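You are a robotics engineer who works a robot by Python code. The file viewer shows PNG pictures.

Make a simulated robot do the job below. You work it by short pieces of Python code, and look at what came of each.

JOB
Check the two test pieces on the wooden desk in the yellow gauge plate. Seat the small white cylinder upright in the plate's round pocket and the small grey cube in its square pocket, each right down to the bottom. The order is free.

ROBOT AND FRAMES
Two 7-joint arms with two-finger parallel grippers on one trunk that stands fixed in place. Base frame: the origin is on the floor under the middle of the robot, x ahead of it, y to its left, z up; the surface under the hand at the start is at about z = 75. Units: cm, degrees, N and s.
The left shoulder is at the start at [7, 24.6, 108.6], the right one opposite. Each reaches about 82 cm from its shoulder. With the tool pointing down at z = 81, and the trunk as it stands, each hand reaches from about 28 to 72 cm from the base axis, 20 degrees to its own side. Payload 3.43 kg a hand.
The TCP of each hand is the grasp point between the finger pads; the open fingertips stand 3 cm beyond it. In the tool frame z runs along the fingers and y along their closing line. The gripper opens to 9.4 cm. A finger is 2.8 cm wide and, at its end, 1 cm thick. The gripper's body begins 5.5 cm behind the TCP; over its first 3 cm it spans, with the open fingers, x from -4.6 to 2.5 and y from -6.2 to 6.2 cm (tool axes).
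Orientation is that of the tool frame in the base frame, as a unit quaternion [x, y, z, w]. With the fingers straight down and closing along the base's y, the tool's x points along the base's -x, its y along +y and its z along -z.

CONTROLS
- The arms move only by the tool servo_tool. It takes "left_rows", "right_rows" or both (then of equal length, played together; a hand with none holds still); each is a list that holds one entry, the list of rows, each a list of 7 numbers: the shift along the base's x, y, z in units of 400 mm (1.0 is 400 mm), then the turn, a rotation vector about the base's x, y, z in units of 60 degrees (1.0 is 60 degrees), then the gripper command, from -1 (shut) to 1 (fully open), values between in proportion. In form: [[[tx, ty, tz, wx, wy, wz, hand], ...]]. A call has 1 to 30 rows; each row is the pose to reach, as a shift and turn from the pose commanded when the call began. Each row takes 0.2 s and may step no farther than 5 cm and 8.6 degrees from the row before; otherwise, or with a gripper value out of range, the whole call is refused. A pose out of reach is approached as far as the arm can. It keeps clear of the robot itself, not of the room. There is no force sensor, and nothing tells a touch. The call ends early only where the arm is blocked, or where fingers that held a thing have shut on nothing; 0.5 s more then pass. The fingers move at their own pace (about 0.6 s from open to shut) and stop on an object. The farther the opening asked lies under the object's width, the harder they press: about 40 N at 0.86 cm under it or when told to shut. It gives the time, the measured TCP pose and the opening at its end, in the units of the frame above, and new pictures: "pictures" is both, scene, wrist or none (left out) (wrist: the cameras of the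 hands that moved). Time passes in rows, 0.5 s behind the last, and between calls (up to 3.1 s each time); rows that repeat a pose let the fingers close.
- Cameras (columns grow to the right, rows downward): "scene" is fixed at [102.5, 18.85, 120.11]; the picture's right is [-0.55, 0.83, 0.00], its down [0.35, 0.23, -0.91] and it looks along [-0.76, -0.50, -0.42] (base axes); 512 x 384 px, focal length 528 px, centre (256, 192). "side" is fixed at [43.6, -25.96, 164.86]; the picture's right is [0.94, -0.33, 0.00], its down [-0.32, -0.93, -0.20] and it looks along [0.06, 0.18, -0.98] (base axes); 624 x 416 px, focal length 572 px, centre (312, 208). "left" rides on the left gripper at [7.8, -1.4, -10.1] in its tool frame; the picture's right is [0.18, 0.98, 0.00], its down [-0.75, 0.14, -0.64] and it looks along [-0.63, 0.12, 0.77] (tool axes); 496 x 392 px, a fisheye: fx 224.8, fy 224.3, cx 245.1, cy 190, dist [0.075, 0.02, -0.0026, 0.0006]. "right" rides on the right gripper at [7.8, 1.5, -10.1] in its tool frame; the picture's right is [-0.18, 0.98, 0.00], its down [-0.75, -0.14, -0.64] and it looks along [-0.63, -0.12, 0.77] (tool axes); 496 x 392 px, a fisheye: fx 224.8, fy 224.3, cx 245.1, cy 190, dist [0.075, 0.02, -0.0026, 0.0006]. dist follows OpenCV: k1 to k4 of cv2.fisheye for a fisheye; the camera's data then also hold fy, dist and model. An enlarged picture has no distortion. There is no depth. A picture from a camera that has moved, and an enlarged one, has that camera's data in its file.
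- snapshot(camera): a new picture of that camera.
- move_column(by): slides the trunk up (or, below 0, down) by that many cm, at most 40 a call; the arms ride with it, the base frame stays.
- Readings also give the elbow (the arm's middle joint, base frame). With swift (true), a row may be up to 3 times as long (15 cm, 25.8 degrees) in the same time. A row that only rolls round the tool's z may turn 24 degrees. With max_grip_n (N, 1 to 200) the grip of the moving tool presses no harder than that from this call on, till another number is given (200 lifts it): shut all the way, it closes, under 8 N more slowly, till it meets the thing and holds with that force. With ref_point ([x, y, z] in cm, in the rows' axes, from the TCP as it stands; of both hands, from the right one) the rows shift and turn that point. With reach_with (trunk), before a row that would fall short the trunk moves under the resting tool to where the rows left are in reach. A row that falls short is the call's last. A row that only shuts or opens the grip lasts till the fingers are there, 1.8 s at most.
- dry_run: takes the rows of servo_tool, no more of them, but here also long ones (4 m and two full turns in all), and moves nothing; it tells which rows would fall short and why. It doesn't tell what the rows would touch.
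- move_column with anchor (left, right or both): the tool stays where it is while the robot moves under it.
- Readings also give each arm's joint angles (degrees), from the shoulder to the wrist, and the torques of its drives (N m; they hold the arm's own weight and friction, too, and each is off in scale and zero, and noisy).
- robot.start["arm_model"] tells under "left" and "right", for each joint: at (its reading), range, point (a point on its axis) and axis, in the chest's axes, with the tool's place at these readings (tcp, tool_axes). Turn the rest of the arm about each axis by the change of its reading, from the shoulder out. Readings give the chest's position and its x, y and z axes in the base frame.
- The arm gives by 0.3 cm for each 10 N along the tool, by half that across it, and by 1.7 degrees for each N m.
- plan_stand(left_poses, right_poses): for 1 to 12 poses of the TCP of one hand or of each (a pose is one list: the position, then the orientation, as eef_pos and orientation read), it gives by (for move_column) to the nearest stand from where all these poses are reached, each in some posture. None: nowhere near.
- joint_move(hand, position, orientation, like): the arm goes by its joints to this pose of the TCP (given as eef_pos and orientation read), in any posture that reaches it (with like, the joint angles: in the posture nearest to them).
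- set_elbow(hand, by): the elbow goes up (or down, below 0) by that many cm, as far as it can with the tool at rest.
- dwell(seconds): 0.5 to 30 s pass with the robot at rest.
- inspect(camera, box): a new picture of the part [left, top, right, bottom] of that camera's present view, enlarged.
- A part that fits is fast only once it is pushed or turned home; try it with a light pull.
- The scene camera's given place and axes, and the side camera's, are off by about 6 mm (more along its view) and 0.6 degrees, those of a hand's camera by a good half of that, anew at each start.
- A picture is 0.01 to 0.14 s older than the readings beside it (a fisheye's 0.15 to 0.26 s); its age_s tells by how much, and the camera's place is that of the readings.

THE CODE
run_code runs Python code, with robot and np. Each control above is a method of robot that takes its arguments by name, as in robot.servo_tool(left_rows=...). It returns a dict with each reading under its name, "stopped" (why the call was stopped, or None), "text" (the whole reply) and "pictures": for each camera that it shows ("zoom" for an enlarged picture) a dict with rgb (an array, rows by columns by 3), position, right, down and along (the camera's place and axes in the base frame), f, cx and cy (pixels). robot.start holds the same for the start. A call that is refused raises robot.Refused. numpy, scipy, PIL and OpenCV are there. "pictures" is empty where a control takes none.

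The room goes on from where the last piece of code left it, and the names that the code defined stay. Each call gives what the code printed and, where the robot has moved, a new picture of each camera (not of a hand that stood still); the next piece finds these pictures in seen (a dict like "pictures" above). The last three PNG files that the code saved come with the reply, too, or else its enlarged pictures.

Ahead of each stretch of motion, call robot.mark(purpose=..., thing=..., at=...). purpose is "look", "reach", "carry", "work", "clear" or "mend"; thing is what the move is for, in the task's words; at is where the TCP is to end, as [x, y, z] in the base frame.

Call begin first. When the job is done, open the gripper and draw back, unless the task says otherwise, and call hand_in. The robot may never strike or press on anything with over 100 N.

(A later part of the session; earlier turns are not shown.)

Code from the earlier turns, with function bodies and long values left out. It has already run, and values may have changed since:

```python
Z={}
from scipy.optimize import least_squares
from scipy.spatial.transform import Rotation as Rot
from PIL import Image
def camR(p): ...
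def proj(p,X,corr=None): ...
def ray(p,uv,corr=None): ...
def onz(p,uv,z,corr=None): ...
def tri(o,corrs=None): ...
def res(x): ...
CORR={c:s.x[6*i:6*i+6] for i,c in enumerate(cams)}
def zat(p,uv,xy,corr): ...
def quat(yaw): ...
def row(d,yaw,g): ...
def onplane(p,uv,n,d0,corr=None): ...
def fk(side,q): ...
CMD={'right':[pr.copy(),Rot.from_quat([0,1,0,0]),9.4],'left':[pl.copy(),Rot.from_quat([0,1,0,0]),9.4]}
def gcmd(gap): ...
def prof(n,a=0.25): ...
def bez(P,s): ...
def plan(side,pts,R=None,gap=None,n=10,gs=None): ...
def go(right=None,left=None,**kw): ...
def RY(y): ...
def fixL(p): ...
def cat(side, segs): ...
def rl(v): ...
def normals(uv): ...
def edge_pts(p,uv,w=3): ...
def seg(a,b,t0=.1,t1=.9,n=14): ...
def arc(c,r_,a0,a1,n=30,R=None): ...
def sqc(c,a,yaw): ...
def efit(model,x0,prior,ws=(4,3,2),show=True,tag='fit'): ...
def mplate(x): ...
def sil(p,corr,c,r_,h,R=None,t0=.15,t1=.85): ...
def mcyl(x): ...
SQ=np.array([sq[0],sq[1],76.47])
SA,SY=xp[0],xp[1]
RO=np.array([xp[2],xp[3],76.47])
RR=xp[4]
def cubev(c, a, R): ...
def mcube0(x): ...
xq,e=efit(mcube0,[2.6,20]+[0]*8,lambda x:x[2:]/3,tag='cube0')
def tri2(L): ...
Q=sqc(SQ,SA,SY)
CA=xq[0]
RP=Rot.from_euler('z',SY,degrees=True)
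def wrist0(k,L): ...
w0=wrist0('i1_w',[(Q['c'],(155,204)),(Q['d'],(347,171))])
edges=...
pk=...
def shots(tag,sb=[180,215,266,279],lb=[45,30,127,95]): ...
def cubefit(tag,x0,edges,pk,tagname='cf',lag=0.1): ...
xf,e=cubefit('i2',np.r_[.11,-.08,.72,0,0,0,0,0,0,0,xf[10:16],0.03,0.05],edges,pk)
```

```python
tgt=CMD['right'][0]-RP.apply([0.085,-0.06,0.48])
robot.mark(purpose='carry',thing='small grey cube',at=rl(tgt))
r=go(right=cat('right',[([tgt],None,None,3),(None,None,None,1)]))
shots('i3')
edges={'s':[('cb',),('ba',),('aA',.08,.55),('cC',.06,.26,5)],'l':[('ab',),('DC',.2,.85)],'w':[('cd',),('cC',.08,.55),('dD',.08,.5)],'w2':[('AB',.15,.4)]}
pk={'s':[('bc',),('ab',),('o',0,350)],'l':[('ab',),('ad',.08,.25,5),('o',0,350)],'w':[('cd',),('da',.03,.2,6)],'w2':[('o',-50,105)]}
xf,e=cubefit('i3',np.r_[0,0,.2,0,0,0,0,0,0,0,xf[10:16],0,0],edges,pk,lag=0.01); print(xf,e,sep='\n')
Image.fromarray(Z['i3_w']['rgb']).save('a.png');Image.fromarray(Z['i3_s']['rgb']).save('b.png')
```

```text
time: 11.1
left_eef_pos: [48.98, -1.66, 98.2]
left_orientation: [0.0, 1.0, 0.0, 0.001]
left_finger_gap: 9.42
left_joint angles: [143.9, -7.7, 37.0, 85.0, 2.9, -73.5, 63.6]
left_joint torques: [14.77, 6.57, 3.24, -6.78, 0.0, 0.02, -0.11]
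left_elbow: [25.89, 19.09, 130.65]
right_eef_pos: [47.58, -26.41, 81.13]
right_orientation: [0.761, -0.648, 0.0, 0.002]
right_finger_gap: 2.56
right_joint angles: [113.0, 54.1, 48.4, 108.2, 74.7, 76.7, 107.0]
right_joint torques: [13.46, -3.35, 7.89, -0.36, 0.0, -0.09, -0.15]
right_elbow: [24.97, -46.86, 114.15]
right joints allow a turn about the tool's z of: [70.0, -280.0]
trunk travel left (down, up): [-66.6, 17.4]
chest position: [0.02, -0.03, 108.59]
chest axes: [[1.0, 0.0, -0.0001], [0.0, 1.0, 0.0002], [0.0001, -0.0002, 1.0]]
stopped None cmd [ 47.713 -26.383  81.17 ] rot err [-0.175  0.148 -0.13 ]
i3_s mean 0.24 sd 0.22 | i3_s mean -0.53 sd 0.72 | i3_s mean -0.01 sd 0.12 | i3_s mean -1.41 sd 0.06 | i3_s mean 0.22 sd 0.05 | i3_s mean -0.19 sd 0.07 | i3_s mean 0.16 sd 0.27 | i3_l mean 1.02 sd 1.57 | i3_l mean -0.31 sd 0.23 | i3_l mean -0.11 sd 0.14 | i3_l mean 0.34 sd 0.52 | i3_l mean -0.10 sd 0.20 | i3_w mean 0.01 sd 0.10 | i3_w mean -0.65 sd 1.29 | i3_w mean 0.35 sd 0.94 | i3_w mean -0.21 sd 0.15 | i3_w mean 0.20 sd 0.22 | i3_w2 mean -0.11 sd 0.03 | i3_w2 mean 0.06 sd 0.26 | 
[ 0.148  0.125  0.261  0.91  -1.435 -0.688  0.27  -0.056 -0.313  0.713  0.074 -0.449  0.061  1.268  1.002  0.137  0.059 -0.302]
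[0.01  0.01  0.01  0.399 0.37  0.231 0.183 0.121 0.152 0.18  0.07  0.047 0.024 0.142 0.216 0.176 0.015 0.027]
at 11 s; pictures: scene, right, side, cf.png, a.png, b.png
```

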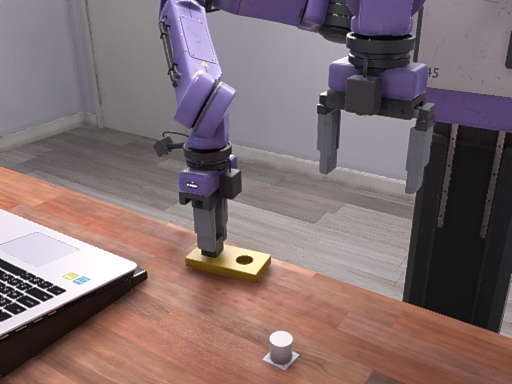

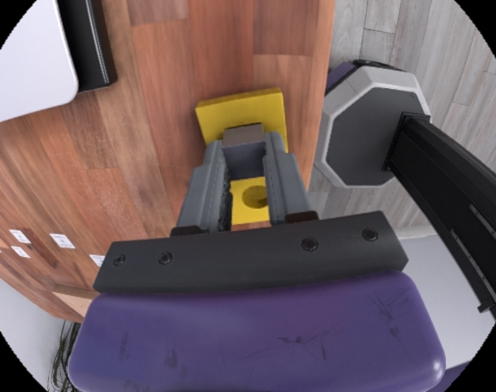

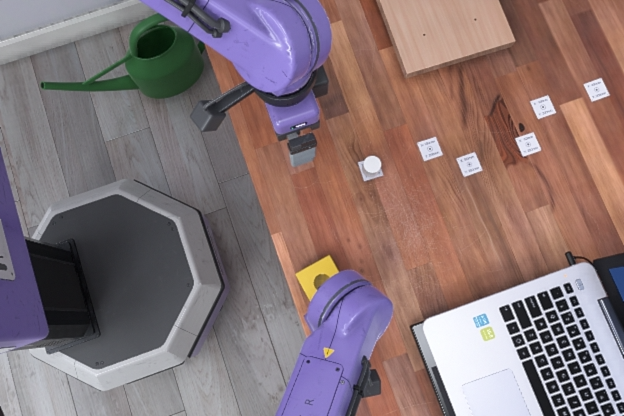

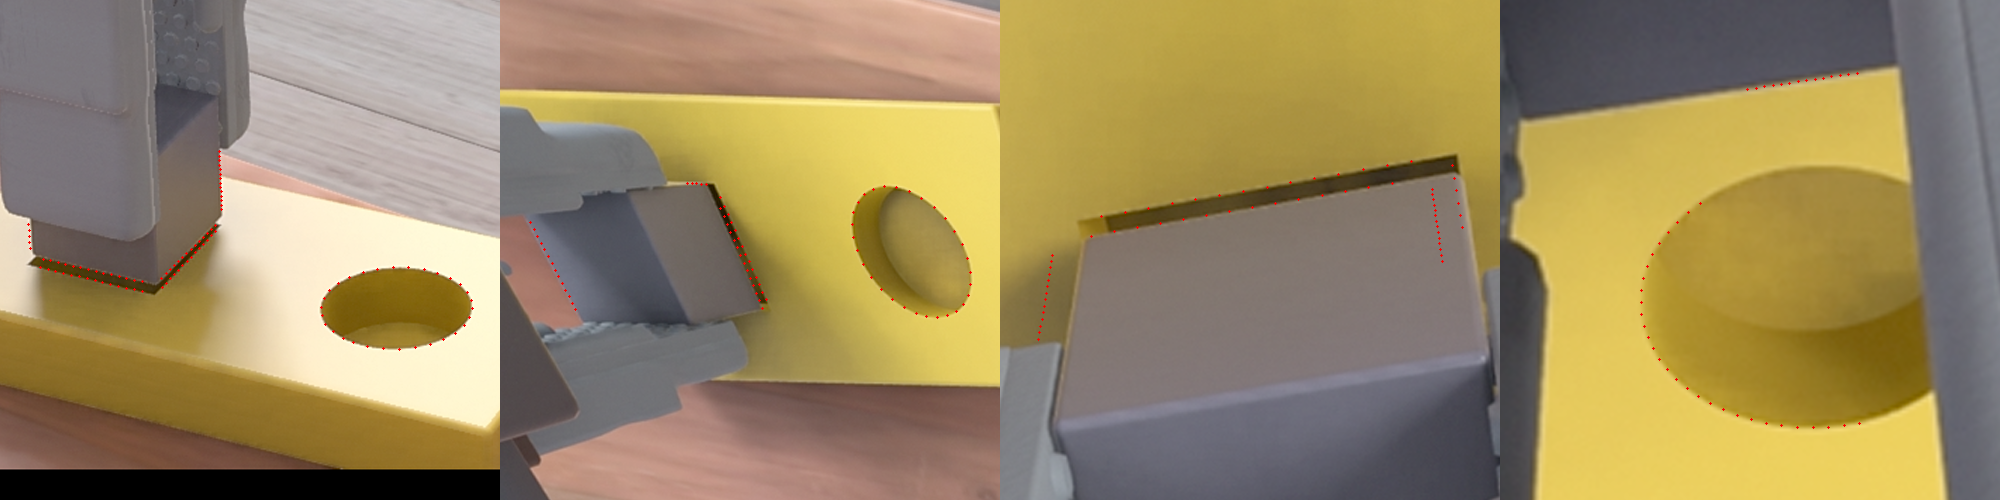

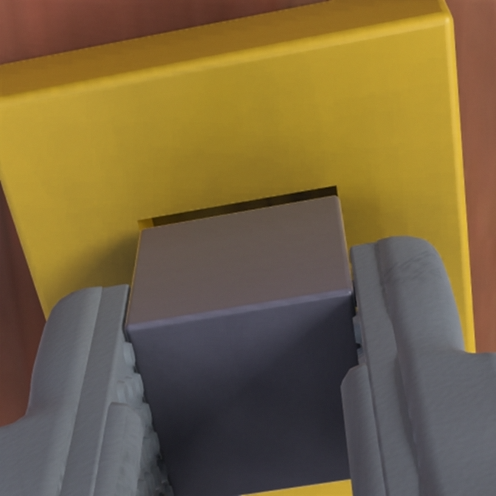

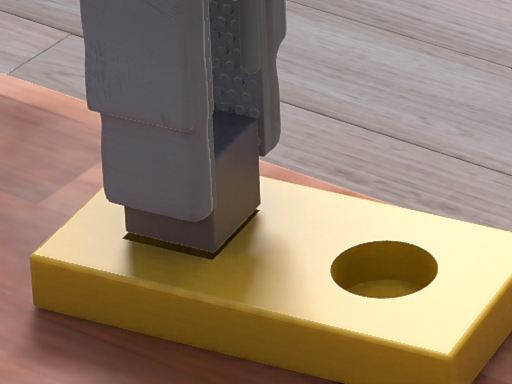

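```python
def cubeinit(tag,L,ro_uv=None):
    def rs(x):
        V=cubev(SQ+RP.apply(x[:3]),CA,RP); o=[]
        for v,kind,n,uv in L:
            co={'s':CORR['scene'],'l':CORR['left'],'w':CORR['right']+x[3:9]}[v[0]]
            o.append(proj(Z[tag+'_'+v],(V if kind=='c' else Q)[n],co)[0]-uv)
        return np.r_[np.concatenate(o),x[3:6]/.2,x[6:9]/.1]
    s=least_squares(rs,np.zeros(9)); print('init',s.x,s.fun); return np.r_[s.x[:3],0,0,0,0,0,0,0,s.x[3:9],0,0]
x0=cubeinit('i3',[('w','p','c',(137,221)),('w','p','d',(338,185.5)),('w','c','c',(141,230)),('w','c','d',(338.5,195)),('s','c','b',(215,252.5)),('s','c','c',(126,233)),('s','c','a',(260,204))])
_efit=efit
def efit(model,x0,prior,ws=None,show=True,tag='fit'): return _efit(model,x0,prior,WS,show,tag)
WS=(2,2,1.5)
pk={'s':[('bc',),('ab',),('o',0,350)],'l':[('ab',),('o',0,350)],'w':[('cd',),('da',.015,.04,2),('cb',.015,.04,2)],'w2':[('o',-50,105)]}
xf,e=cubefit('i3',x0,edges,pk,lag=0.01); print(xf,e,sep='\n')
```

```text
init [-0.028  0.036  0.173 -0.265 -0.046 -0.04  -0.005  0.02   0.003] [-0.281 -0.274 -0.465 -0.304  0.21   0.169  0.445  0.388 -1.172  0.767 -0.798 -0.72   0.381  0.621 -1.326 -0.231 -0.198 -0.052  0.198  0.029]
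i3_s mean 0.17 sd 0.42 | i3_s mean -0.31 sd 0.37 | i3_s mean -0.04 sd 0.31 | i3_s mean -0.55 sd 0.11 | i3_s mean 0.16 sd 0.05 | i3_s mean -0.18 sd 0.07 | i3_s mean 0.16 sd 0.24 | i3_l mean -0.12 sd 0.07 | i3_l mean -0.07 sd 0.11 | i3_l mean -0.10 sd 0.14 | i3_l mean -0.10 sd 0.20 | i3_w mean -0.16 sd 0.05 | i3_w mean -0.66 sd 0.43 | i3_w mean 0.36 sd 0.06 | i3_w mean -0.20 sd 0.05 | i3_w mean -0.18 sd 0.02 | i3_w mean 1.17 sd 0.06 | i3_w2 mean -0.20 sd 0.02 | i3_w2 mean 0.04 sd 0.21 | 
[-0.043  0.04   0.156  1.164 -0.285 -0.236  0.208 -0.014 -0.372  0.617 -0.166 -0.206 -0.049  0.557  0.304  0.094  0.091 -0.002]
[0.008 0.007 0.007 0.368 0.282 0.197 0.158 0.117 0.154 0.193 0.057 0.04  0.019 0.123 0.175 0.144 0.013 0.01 ]
at 11 s; pictures: cf.png
```

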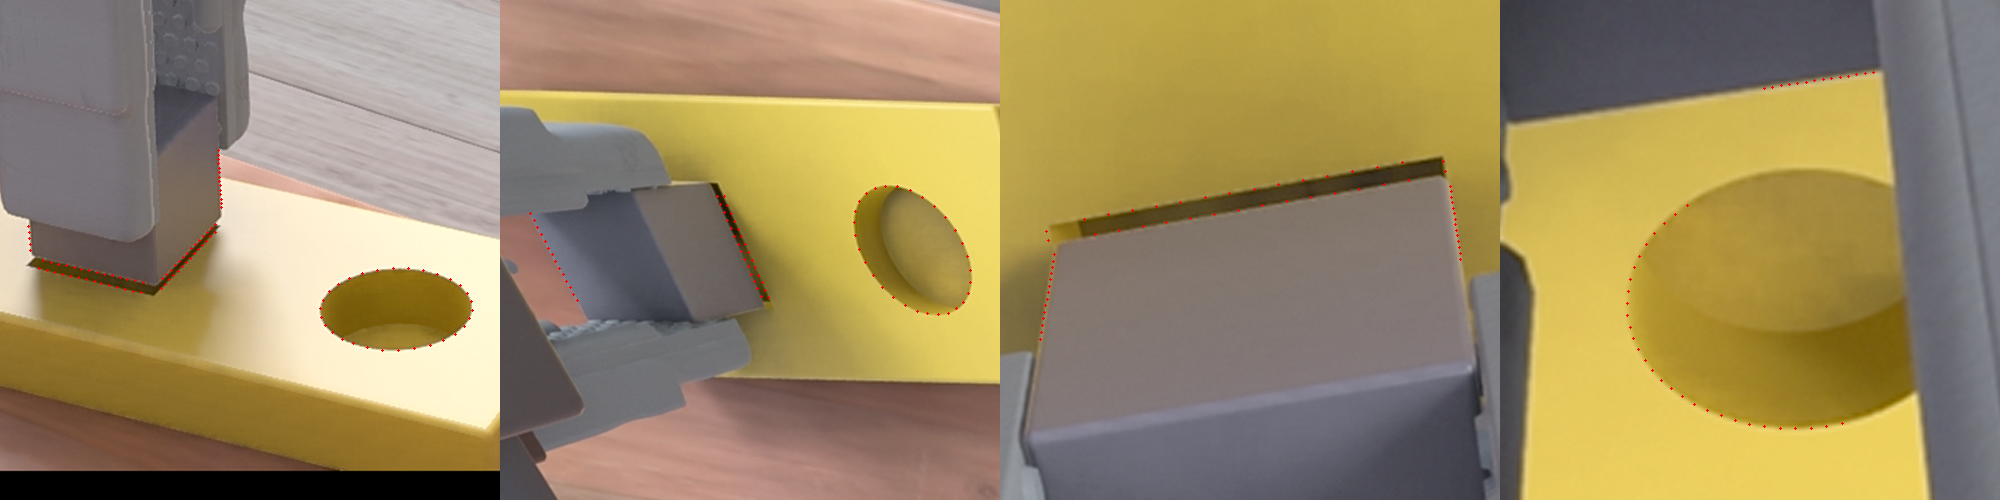

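```python
r=robot.dwell(seconds=0.5); print(r['time'],r['right_eef_pos'],r['right_orientation'])
shots('i4')
xf,e=cubefit('i4',np.r_[xf[:16],0.04,0],edges,pk,lag=0.005); print(xf,e,sep='\n')
Image.fromarray(Z['i4_w']['rgb']).save('a.png');Image.fromarray(Z['i4_s']['rgb']).save('b.png')
```

```text
11.6 [47.58, -26.4, 81.12] [0.762, -0.648, 0.0, 0.002]
i4_s mean -0.02 sd 0.41 | i4_s mean -0.32 sd 0.47 | i4_s mean 0.23 sd 0.32 | i4_s mean -0.14 sd 0.14 | i4_s mean -0.00 sd 0.05 | i4_s mean 0.04 sd 0.07 | i4_s mean 0.16 sd 0.16 | i4_l mean 0.04 sd 0.37 | i4_l mean -0.21 sd 0.30 | i4_l mean -0.15 sd 0.59 | i4_l mean -0.10 sd 0.16 | i4_w mean -0.25 sd 0.15 | i4_w mean -0.31 sd 0.34 | i4_w mean 0.31 sd 0.05 | i4_w mean -0.02 sd 0.06 | i4_w mean -0.37 sd 0.01 | i4_w mean 0.07 sd 0.00 | i4_w2 mean -0.16 sd 0.03 | i4_w2 mean 0.00 sd 0.15 | 
[-0.093  0.054  0.13   1.151 -0.019 -0.266 -0.065  0.078 -0.188  0.521 -0.209 -0.144 -0.009  0.221 -0.031 -0.006  0.004  0.002]
[0.007 0.006 0.006 0.318 0.269 0.198 0.139 0.112 0.144 0.191 0.043 0.033 0.016 0.103 0.132 0.112 0.006 0.005]
at 12 s; pictures: scene, side, cf.png, a.png, b.png
```

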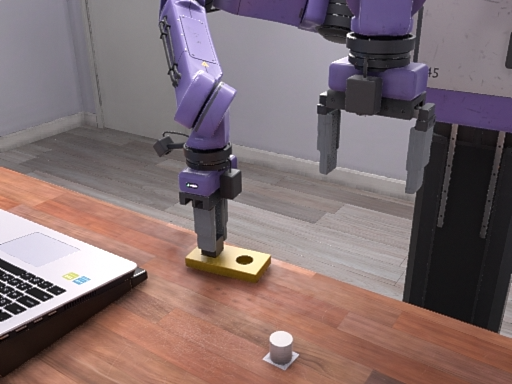

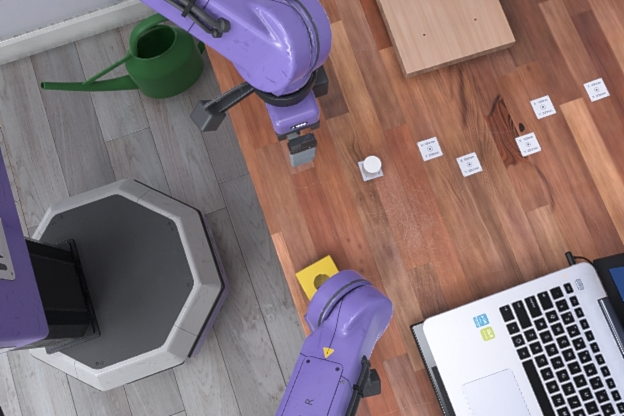

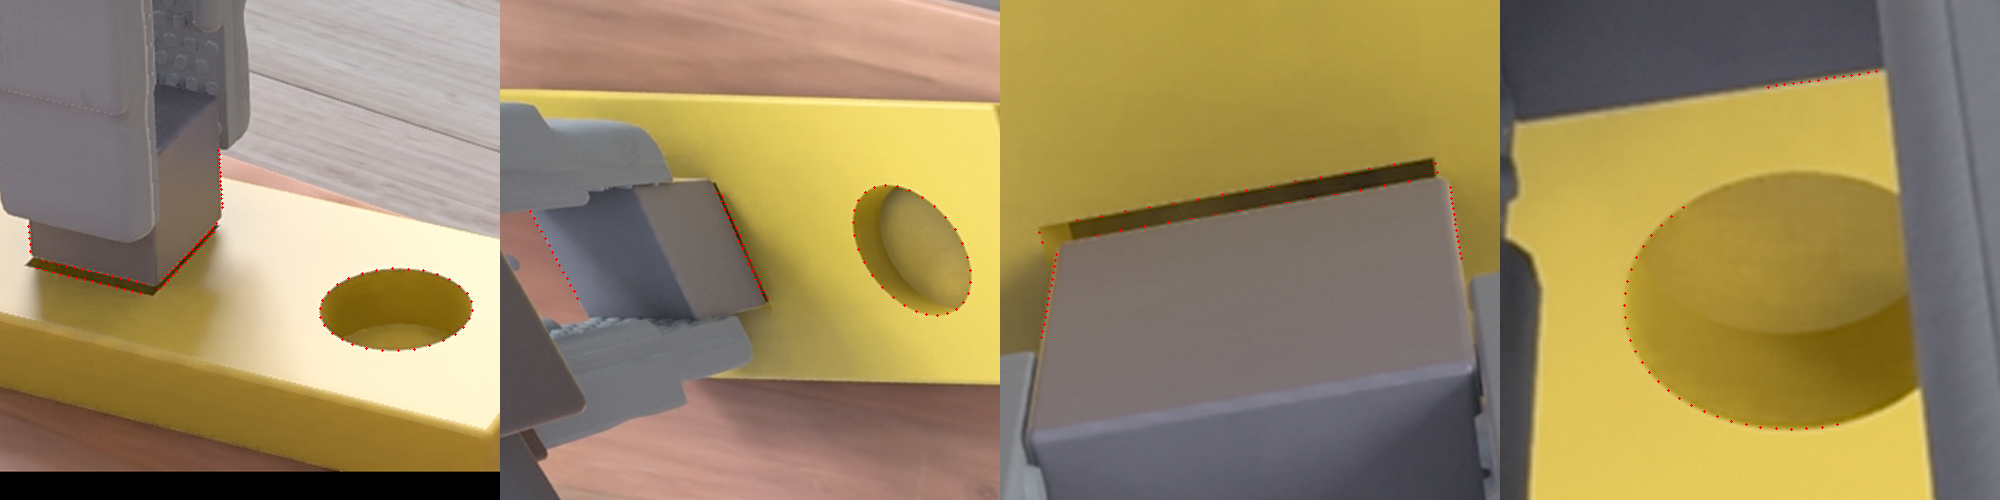

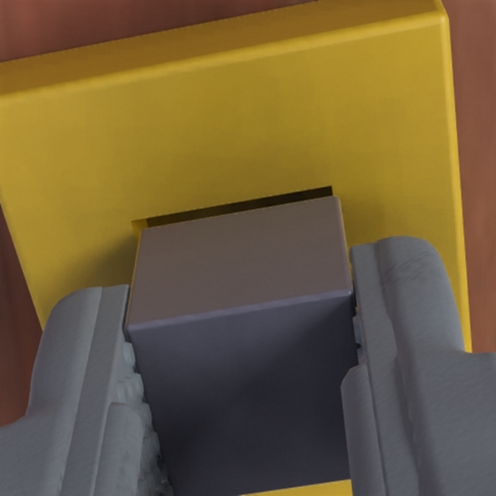

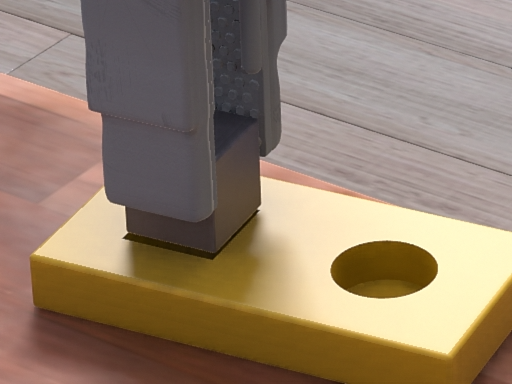

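```python
Z['i4_g']=robot.inspect(camera='right',box=[190,110,310,206])['pictures']['zoom']
for k in ['g2_w','i4_g']:
    for a,b in [((185,345),(295,330)),((160,211),(290,189))]:
        e_,n_=edge_pts(Z[k],seg(np.array(a,float),np.array(b,float)),5); print(k,e_.mean(0))
Image.fromarray((255*(np.hstack([Z['g2_w']['rgb'],Z['i4_g']['rgb']])/255.)**.6).astype(np.uint8)).save('a.png')
Image.fromarray(Z['i4_s']['rgb'][100:280,100:300]).resize((1000,900),Image.BICUBIC).save('b.png')
edges2={'s':[('cb',),('aA',.08,.55),('cC',.06,.26,5)],'l':[('DC',.2,.85)],'w':[('cd',),('cC',.08,.55),('dD',.08,.5)],'w2':[('AB',.15,.85)]}
pk2={'s':[('bc',),('o',0,350)],'l':[('o',0,350)],'w':[('cd',),('da',.015,.04,2),('cb',.015,.04,2)],'w2':[('o',-100,105)]}
x2,e=cubefit('i4',xf,edges2,pk2,lag=0.002); print(x2,e,sep='\n')
```

```text
g2_w [240.084 338.118]
g2_w [224.803 198.835]
i4_g [240.097 338.211]
i4_g [225.534 203.158]
i4_s mean -0.24 sd 0.38 | i4_s mean 0.08 sd 0.32 | i4_s mean -0.33 sd 0.15 | i4_s mean 0.01 sd 0.05 | i4_s mean 0.16 sd 0.13 | i4_l mean -0.14 sd 0.27 | i4_l mean -0.10 sd 0.12 | i4_w mean -0.23 sd 0.25 | i4_w mean -0.29 sd 0.36 | i4_w mean 0.28 sd 0.04 | i4_w mean -0.03 sd 0.08 | i4_w mean -0.57 sd 0.02 | i4_w mean 0.18 sd 0.03 | i4_w2 mean -0.12 sd 0.12 | i4_w2 mean -0.06 sd 0.15 | 
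[-0.095  0.052  0.138  1.134  0.122 -0.355 -0.169  0.042 -0.123  0.506 -0.219 -0.139 -0.016  0.21  -0.064 -0.05   0.     0.   ]
[0.008 0.006 0.007 0.329 0.311 0.214 0.168 0.124 0.176 0.191 0.045 0.033 0.014 0.103 0.139 0.118 0.002 0.002]
at 12 s; pictures: a.png, b.png, cf.png
```

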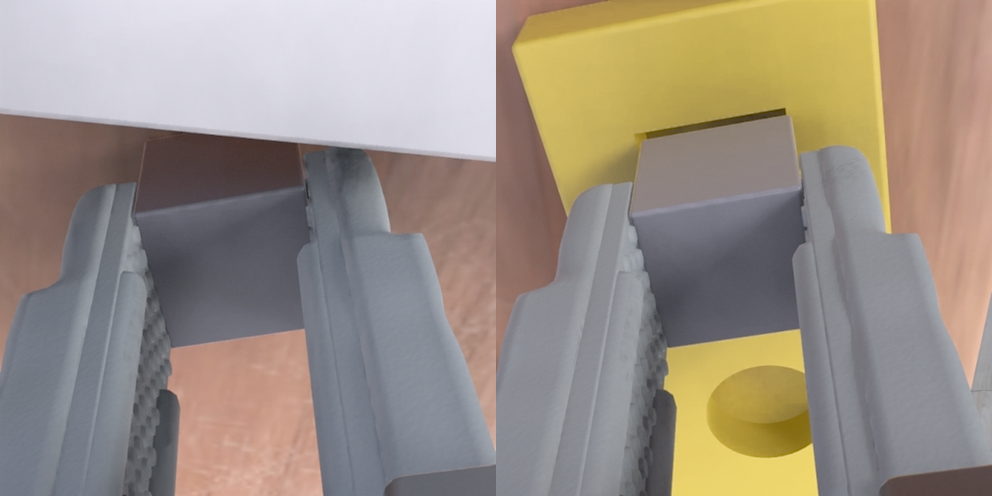

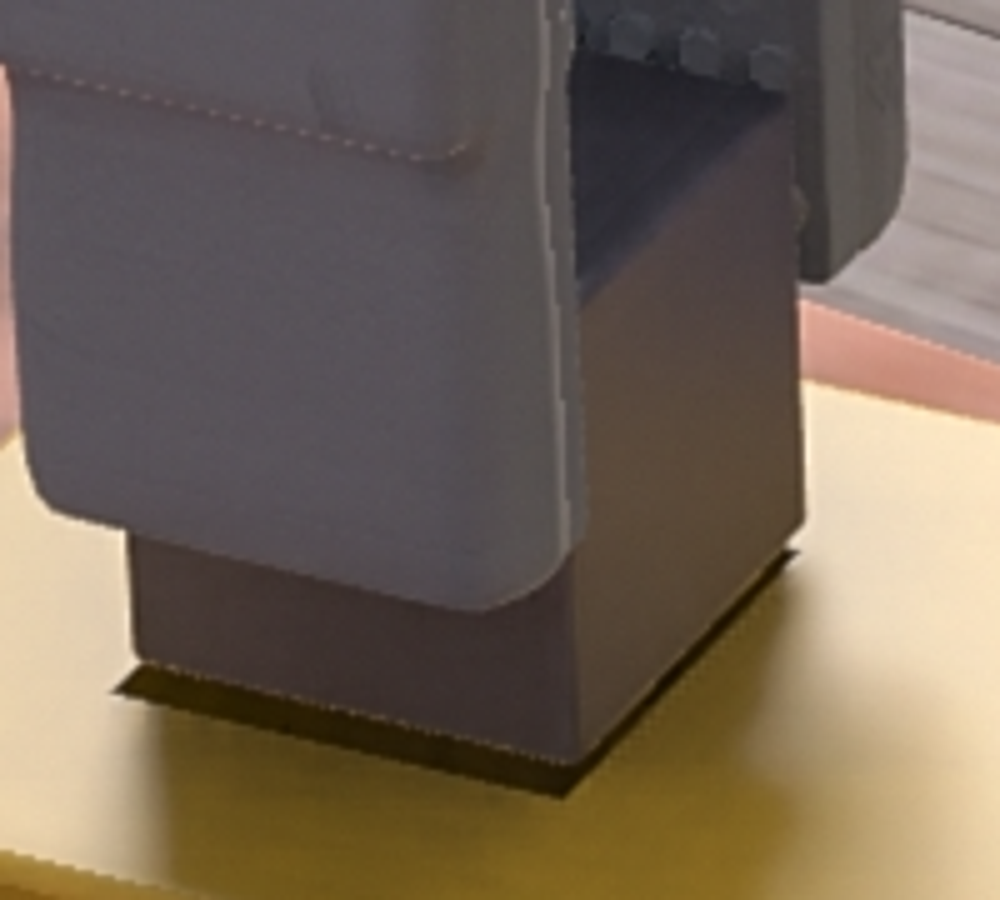

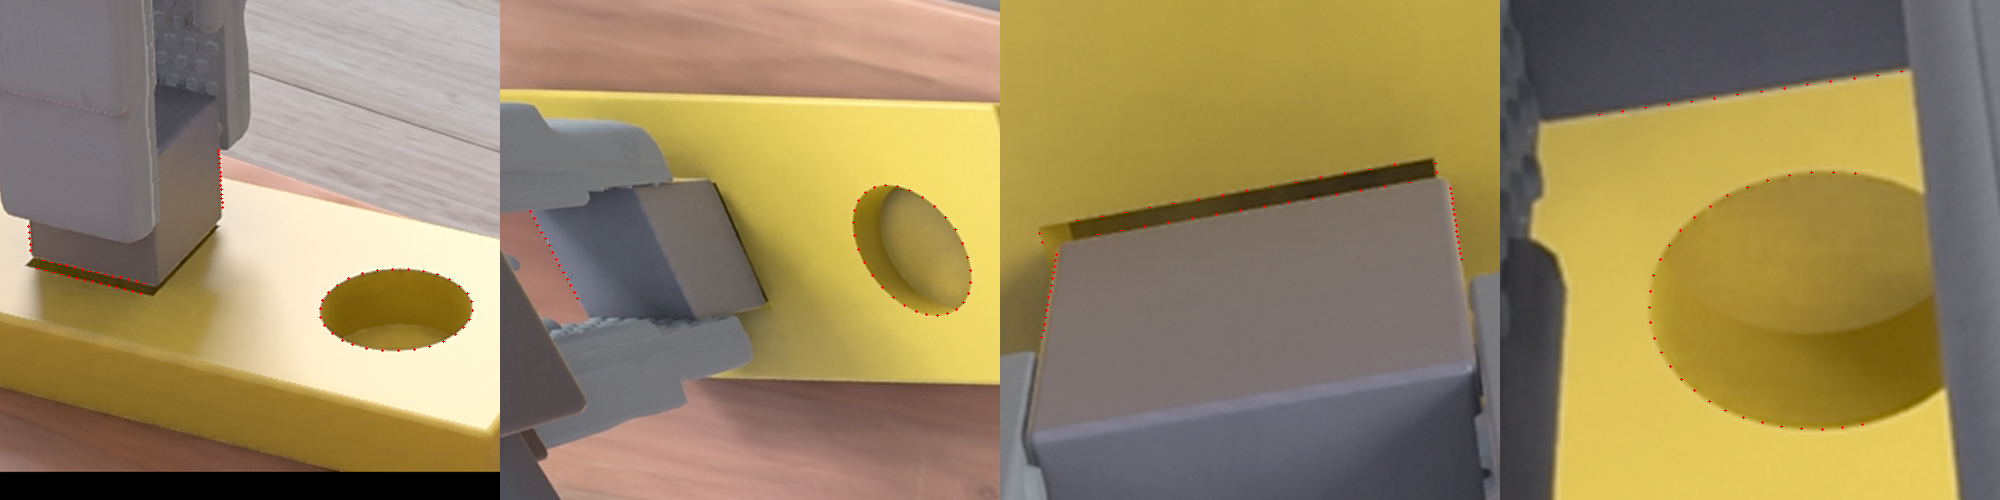

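```python
def nudge(d,rv,L):
    # shift the piece's bottom centre (L below the TCP) by d and turn by rv (deg), base axes
    p,R,g=CMD['right']; dR=Rot.from_rotvec(np.radians(rv)); b=np.array([0,0,-L])
    return p+np.array(d)+b-dR.apply(b), dR*R
tgt,Rn=nudge(RP.apply([0.093,-0.053,-0.06]),RP.apply([-0.7,0,0.2]),4.5)
robot.mark(purpose='carry',thing='small grey cube',at=rl(tgt))
r=go(right=plan('right',[tgt],Rn,n=2))
r=robot.dwell(seconds=0.5); print(r['time'],r['right_eef_pos'],r['right_orientation'])
shots('i5')
Image.fromarray(Z['i5_w']['rgb']).save('a.png');Image.fromarray(Z['i5_s']['rgb']).save('b.png');Image.fromarray(Z['i5_l']['rgb']).save('c.png')
```

```text
time: 12.3
left_eef_pos: [48.98, -1.65, 98.2]
left_orientation: [0.0, 1.0, 0.0, 0.001]
left_finger_gap: 9.42
left_joint angles: [143.9, -7.7, 37.0, 85.0, 2.9, -73.5, 63.6]
left_joint torques: [14.9, 6.45, 3.0, -6.8, 0.01, 0.02, -0.13]
left_elbow: [25.89, 19.09, 130.65]
right_eef_pos: [47.89, -26.35, 81.12]
right_orientation: [0.762, -0.647, 0.004, 0.003]
right_finger_gap: 2.56
right_joint angles: [113.0, 53.7, 48.4, 107.9, 74.5, 76.7, 107.2]
right_joint torques: [14.68, -2.73, 7.76, -0.07, -0.01, -0.01, -0.16]
right_elbow: [24.99, -46.81, 114.29]
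right joints allow a turn about the tool's z of: [70.0, -280.0]
trunk travel left (down, up): [-66.6, 17.4]
chest position: [0.03, -0.02, 108.59]
chest axes: [[1.0, 0.0, -0.0002], [0.0, 1.0, 0.0001], [0.0002, -0.0001, 1.0]]
stopped None cmd [ 47.805 -26.366  81.11 ] rot err [ 0.132 -0.015 -0.168]
12.8 [47.84, -26.36, 81.11] [0.762, -0.647, 0.005, 0.003]
at 13 s; pictures: scene, side, a.png, b.png, c.png
```

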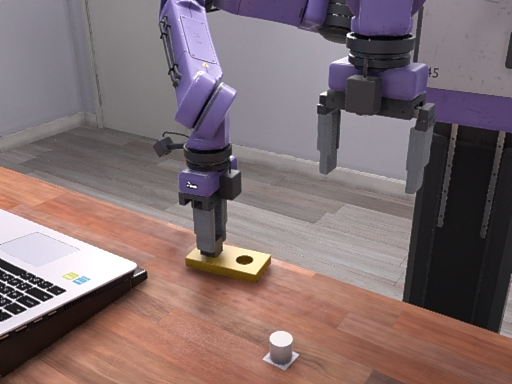

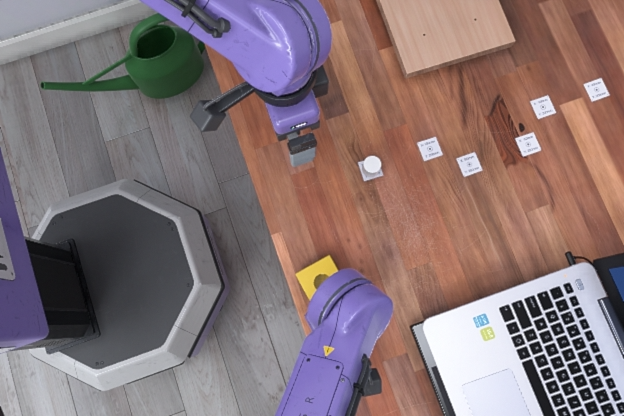

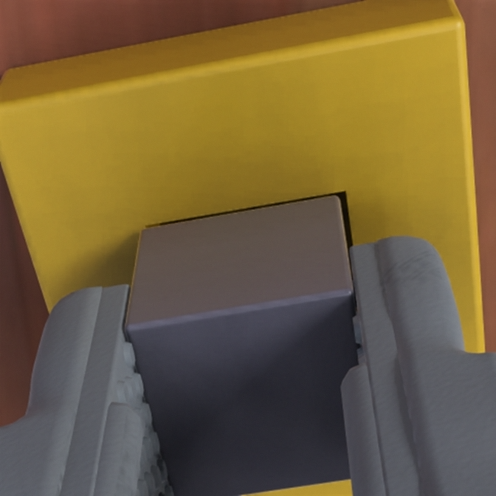

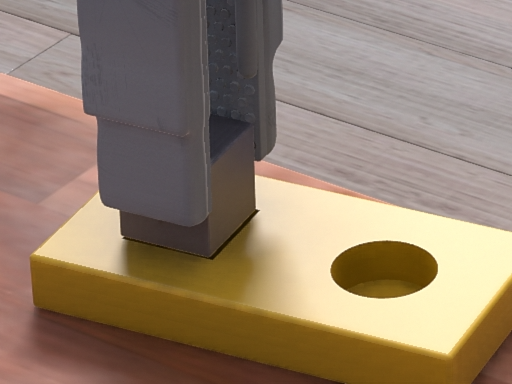

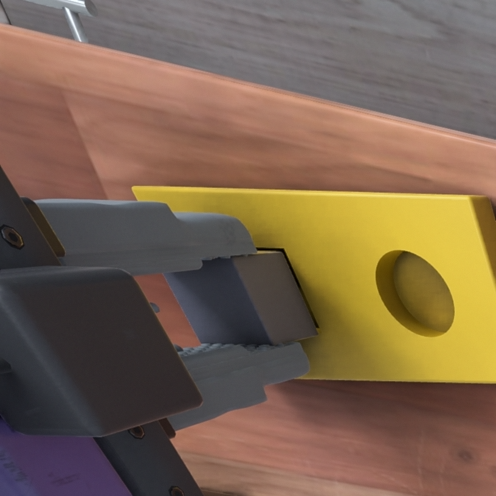

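```python
x0=cubeinit('i5',[('w','p','c',(146,227)),('w','p','d',(346,191)),('w','c','c',(141,230)),('w','c','d',(338.5,195)),('s','c','b',(210,256.5)),('s','c','c',(121,236)),('s','c','a',(256,208))])
edges3={'s':[('aA',.08,.55),('cC',.06,.26,5),('ba',)],'l':[('DC',.2,.85)],'w':[('cd',.5,.9),('cC',.08,.55),('dD',.08,.5)],'w2':[('AB',.15,.85)]}
pk3={'s':[('o',0,350)],'l':[('o',0,350)],'w':[('cd',.3,.9),('da',.03,.25,6)],'w2':[('o',-100,105)]}
xf,e=cubefit('i5',x0,edges3,pk3,lag=0.002); print(xf,e,sep='\n')
```

```text
init [ 0.077 -0.039  0.109 -0.296 -0.199 -0.047 -0.017  0.031 -0.032] [-0.472 -0.75   0.166  0.494  0.257 -0.363 -0.052  0.531 -0.539  0.306 -0.147 -0.231  0.145  0.05  -1.478 -0.994 -0.234 -0.174  0.314 -0.319]
i5_s mean 0.23 sd 0.22 | i5_s mean -0.45 sd 0.13 | i5_s mean -0.33 sd 0.17 | i5_s mean 0.16 sd 0.18 | i5_l mean -0.32 sd 0.33 | i5_l mean -0.10 sd 0.19 | i5_w mean -0.07 sd 0.90 | i5_w mean -0.04 sd 0.41 | i5_w mean 0.08 sd 0.12 | i5_w mean -0.03 sd 0.10 | i5_w mean -0.13 sd 0.10 | i5_w2 mean 0.04 sd 0.23 | i5_w2 mean 0.01 sd 0.24 | 
[ 0.069 -0.046  0.076  0.059  0.115 -0.635  0.029  0.064 -0.17   0.666 -0.281 -0.276  0.026  0.202  0.087 -0.204  0.001  0.   ]
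[0.008 0.009 0.008 0.44  0.308 0.254 0.181 0.162 0.18  0.193 0.054 0.037 0.016 0.115 0.165 0.146 0.002 0.002]
at 13 s; pictures: cf.png
```

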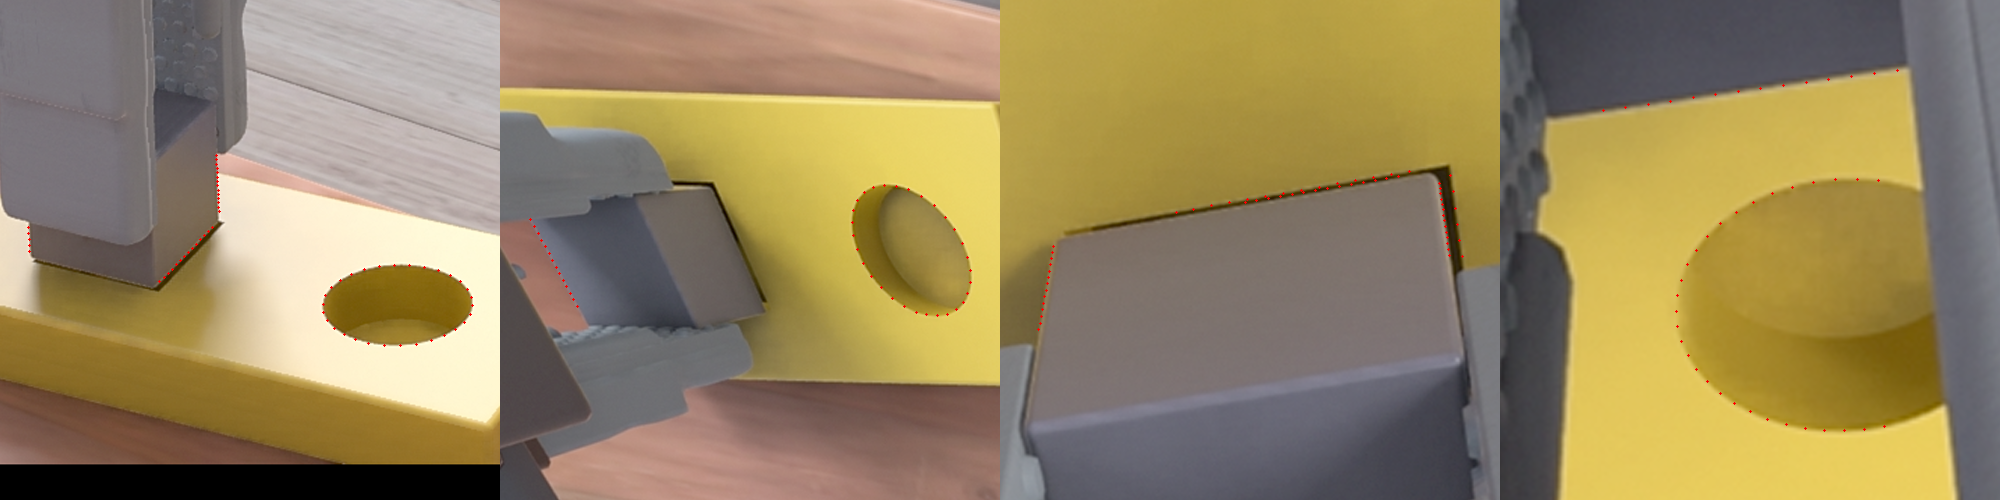

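```python
t1,Rn=nudge(RP.apply([-0.035,0.024,-0.04]),[0,0,0.35],4.5)
t2=t1+[0,0,-0.36]
robot.mark(purpose='work',thing='small grey cube',at=rl(t2))
r=go(right=cat('right',[([t1],Rn,None,2),([t2],None,None,5)]))
shots('i6')
Image.fromarray(Z['i6_w']['rgb']).save('a.png');Image.fromarray(Z['i6_s']['rgb']).save('b.png');Image.fromarray(Z['i6_l']['rgb']).save('c.png')
```

```text
time: 14.3
left_eef_pos: [48.93, -1.64, 98.22]
left_orientation: [0.0, 1.0, 0.0, 0.001]
left_finger_gap: 9.42
left_joint angles: [143.9, -7.7, 37.0, 85.0, 2.8, -73.4, 63.6]
left_joint torques: [14.74, 6.3, 3.13, -6.76, 0.0, 0.02, -0.13]
left_elbow: [25.89, 19.09, 130.65]
right_eef_pos: [47.87, -26.23, 81.06]
right_orientation: [0.765, -0.644, 0.004, 0.003]
right_finger_gap: 2.56
right_joint angles: [112.8, 53.6, 48.4, 107.9, 74.5, 76.5, 106.9]
right_joint torques: [11.31, -3.54, 6.47, -0.38, 0.13, -0.27, -0.18]
right_elbow: [25.23, -46.44, 114.13]
right joints allow a turn about the tool's z of: [70.0, -280.0]
trunk travel left (down, up): [-66.6, 17.4]
chest position: [-0.02, -0.02, 108.61]
chest axes: [[1.0, -0.0001, 0.0004], [0.0001, 1.0, 0.0], [-0.0004, 0.0, 1.0]]
stopped None cmd [ 47.766 -26.348  80.71 ] rot err [ 0.132 -0.011 -0.033]
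at 14 s; pictures: scene, side, a.png, b.png, c.png
```

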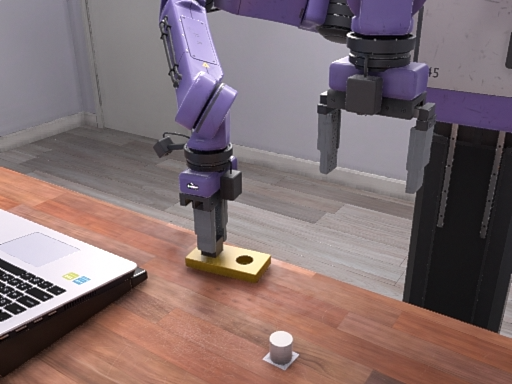

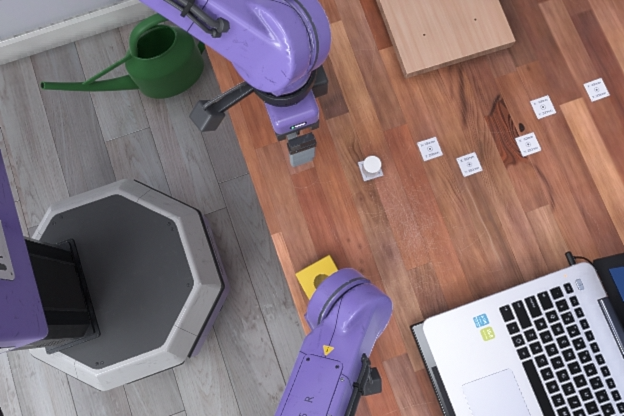

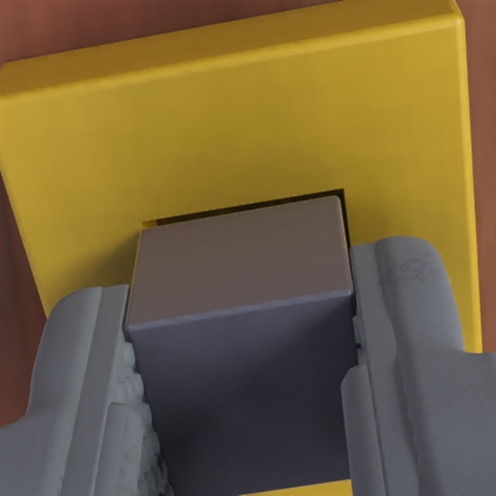

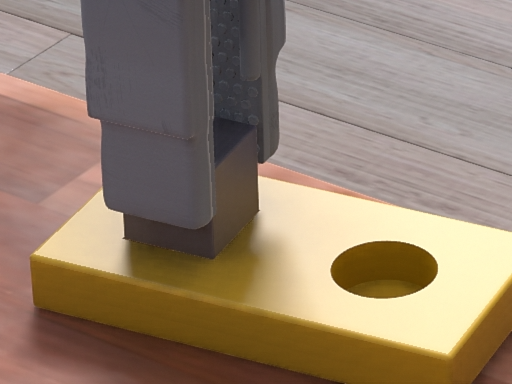

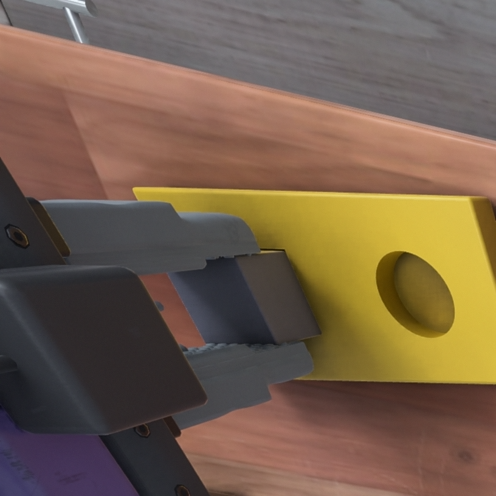

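```python
x0=cubeinit('i6',[('w','p','c',(143,223)),('w','p','d',(344.5,188)),('w','c','c',(141,230)),('w','c','d',(338.5,195)),('s','c','b',(213,258.5)),('s','c','c',(125,239)),('s','c','a',(259,210))])
x0[8:10]=[1,1.5]
edges3={'s':[('aA',.08,.55),('cC',.06,.26,5)],'l':[('DC',.2,.85),('ab',)],'w':[('cd',.2,.9),('cC',.08,.55),('dD',.08,.5)],'w2':[('AB',.15,.85)]}
pk3={'s':[('o',0,350)],'l':[('o',0,350)],'w':[('cd',.15,.9),('da',.02,.2,6)],'w2':[('o',-100,105)]}
xf,e=cubefit('i6',x0,edges3,pk3,lag=0.002); print(xf,e,sep='\n')
```

```text
init [ 0.059  0.042  0.045 -0.13  -0.067 -0.141 -0.012  0.028 -0.059] [-0.651 -0.816  0.2    0.442  0.121 -0.925  0.279  1.245 -0.32   0.743 -0.954 -0.82   0.274  0.43  -0.651 -0.333 -0.704 -0.117  0.28  -0.588]
i6_s mean 0.21 sd 0.34 | i6_s mean -0.17 sd 0.17 | i6_s mean 0.16 sd 0.11 | i6_l mean 0.06 sd 0.35 | i6_l mean 0.14 sd 0.38 | i6_l mean -0.02 sd 0.12 | i6_w mean -0.18 sd 0.13 | i6_w mean -0.26 sd 0.18 | i6_w mean 0.25 sd 0.11 | i6_w mean -0.04 sd 0.11 | i6_w mean -0.14 sd 0.15 | i6_w2 mean -0.10 sd 0.03 | i6_w2 mean -0.03 sd 0.17 | 
[ 0.036  0.057  0.011  1.093 -0.424  0.05  -0.262  0.019  0.454  1.436 -0.102 -0.218 -0.082  0.463  0.071 -0.152 -0.     0.   ]
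[0.007 0.007 0.009 0.385 0.304 0.203 0.17  0.166 0.18  0.192 0.05  0.038 0.016 0.119 0.155 0.134 0.002 0.002]
at 14 s; pictures: cf.png
```

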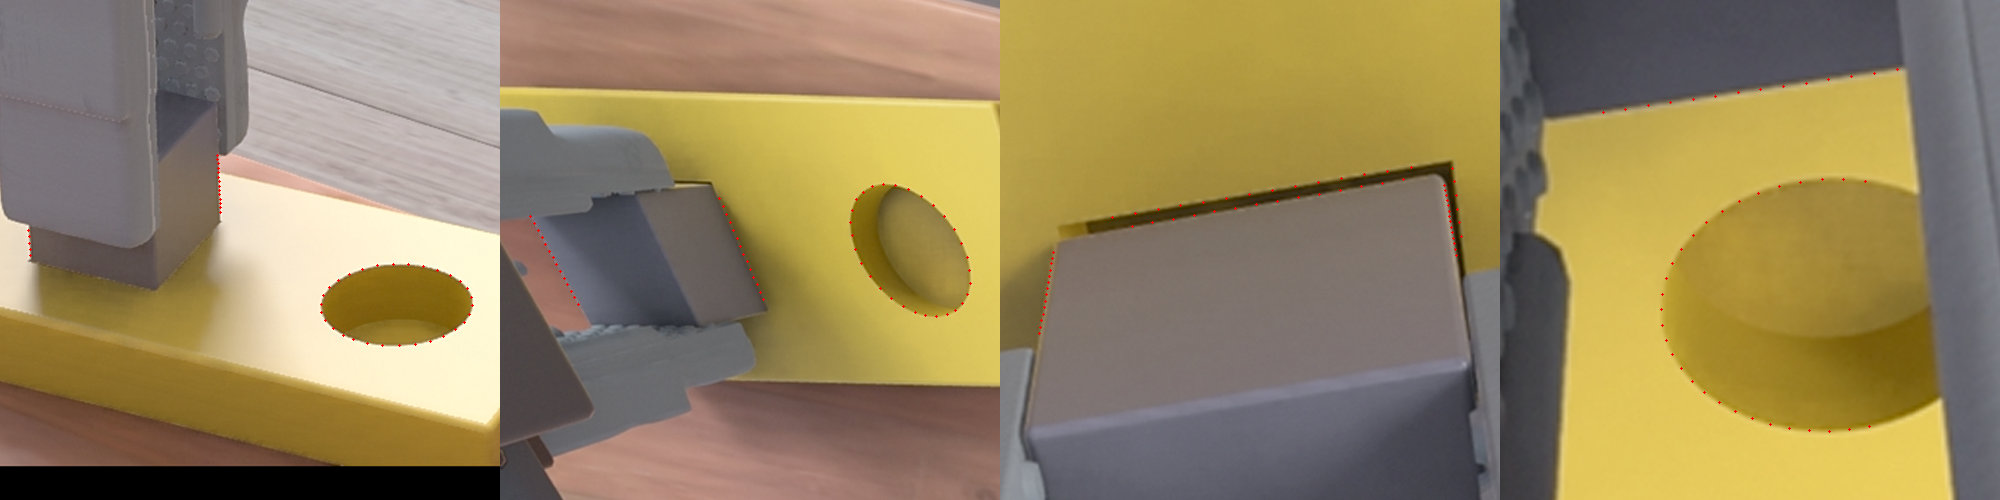

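```python
t1=CMD['right'][0]+RP.apply([-0.06,-0.10,0.12])
robot.mark(purpose='work',thing='small grey cube',at=rl(t1))
r=go(right=plan('right',[t1],n=5))
shots('i7')
Image.fromarray(Z['i7_w']['rgb']).save('a.png');Image.fromarray(Z['i7_s']['rgb']).save('b.png');Image.fromarray(Z['i7_l']['rgb']).save('c.png')
```

```text
time: 15.5
left_eef_pos: [48.94, -1.6, 98.22]
left_orientation: [0.0, 1.0, 0.0, 0.001]
left_finger_gap: 9.42
left_joint angles: [143.9, -7.7, 37.0, 85.0, 2.9, -73.5, 63.6]
left_joint torques: [15.24, 7.11, 3.16, -6.43, -0.04, 0.1, -0.14]
left_elbow: [25.89, 19.09, 130.65]
right_eef_pos: [47.86, -26.26, 81.06]
right_orientation: [0.764, -0.645, 0.003, 0.002]
right_finger_gap: 2.56
right_joint angles: [112.8, 53.8, 48.4, 108.0, 74.5, 76.4, 106.8]
right_joint torques: [12.19, -1.8, 6.14, -0.43, -0.16, 0.17, -0.24]
right_elbow: [25.2, -46.85, 113.96]
right joints allow a turn about the tool's z of: [70.0, -280.0]
trunk travel left (down, up): [-66.6, 17.4]
chest position: [-0.0, -0.0, 108.61]
chest axes: [[1.0, 0.0002, 0.0003], [-0.0002, 1.0, -0.0003], [-0.0003, 0.0003, 1.0]]
stopped None cmd [ 47.723 -26.456  80.83 ] rot err [ 0.293  0.001 -0.195]
at 16 s; pictures: scene, side, a.png, b.png, c.png
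```

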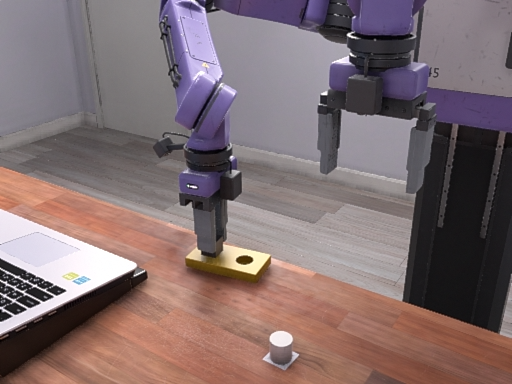

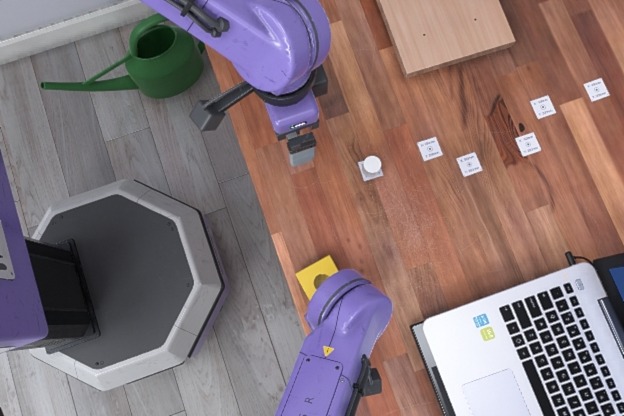

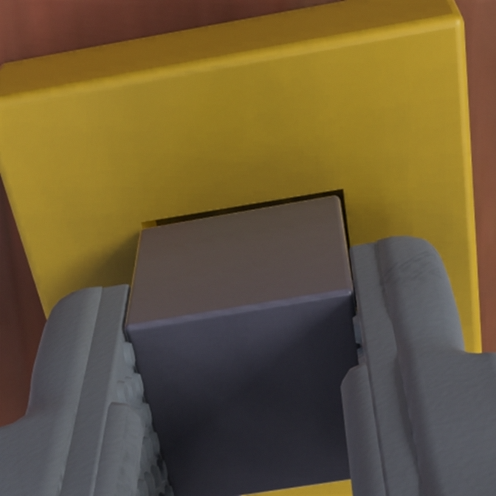

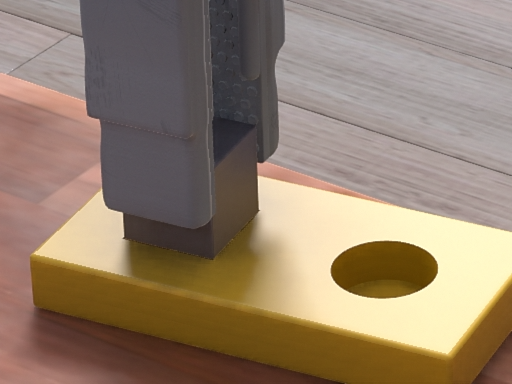

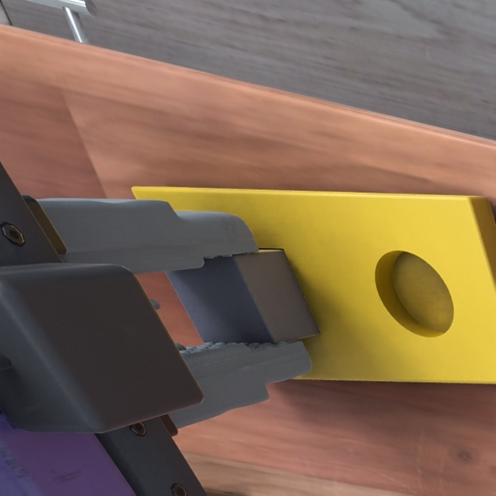

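```python
t1=CMD['right'][0]+RP.apply([-0.05,-0.07,0.08])
robot.mark(purpose='work',thing='small grey cube',at=rl(t1))
r=go(right=plan('right',[t1],n=5))
shots('i8')
Image.fromarray(Z['i8_w']['rgb']).save('a.png');Image.fromarray(Z['i8_s']['rgb']).save('b.png');Image.fromarray(Z['i8_l']['rgb']).save('c.png')
```

```text
time: 16.7
left_eef_pos: [48.94, -1.6, 98.21]
left_orientation: [0.0, 1.0, 0.0, 0.001]
left_finger_gap: 9.42
left_joint angles: [144.0, -7.6, 37.0, 85.1, 2.8, -73.4, 63.5]
left_joint torques: [14.95, 6.8, 3.06, -6.72, 0.01, 0.01, -0.13]
left_elbow: [25.89, 19.09, 130.65]
right_eef_pos: [47.79, -26.4, 80.95]
right_orientation: [0.765, -0.644, 0.005, 0.003]
right_finger_gap: 2.56
right_joint angles: [113.0, 53.9, 48.2, 108.2, 74.2, 76.5, 106.9]
right_joint torques: [13.09, -2.31, 6.63, -0.12, 0.07, 0.05, -0.18]
right_elbow: [25.11, -47.04, 114.07]
right joints allow a turn about the tool's z of: [70.0, -280.0]
trunk travel left (down, up): [-66.6, 17.4]
chest position: [0.02, -0.01, 108.6]
chest axes: [[1.0, -0.0001, 0.0], [0.0001, 1.0, -0.0001], [0.0, 0.0001, 1.0]]
stopped None cmd [ 47.685 -26.533  80.91 ] rot err [ 0.058 -0.099 -0.033]
at 17 s; pictures: scene, side, a.png, b.png, c.png
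```

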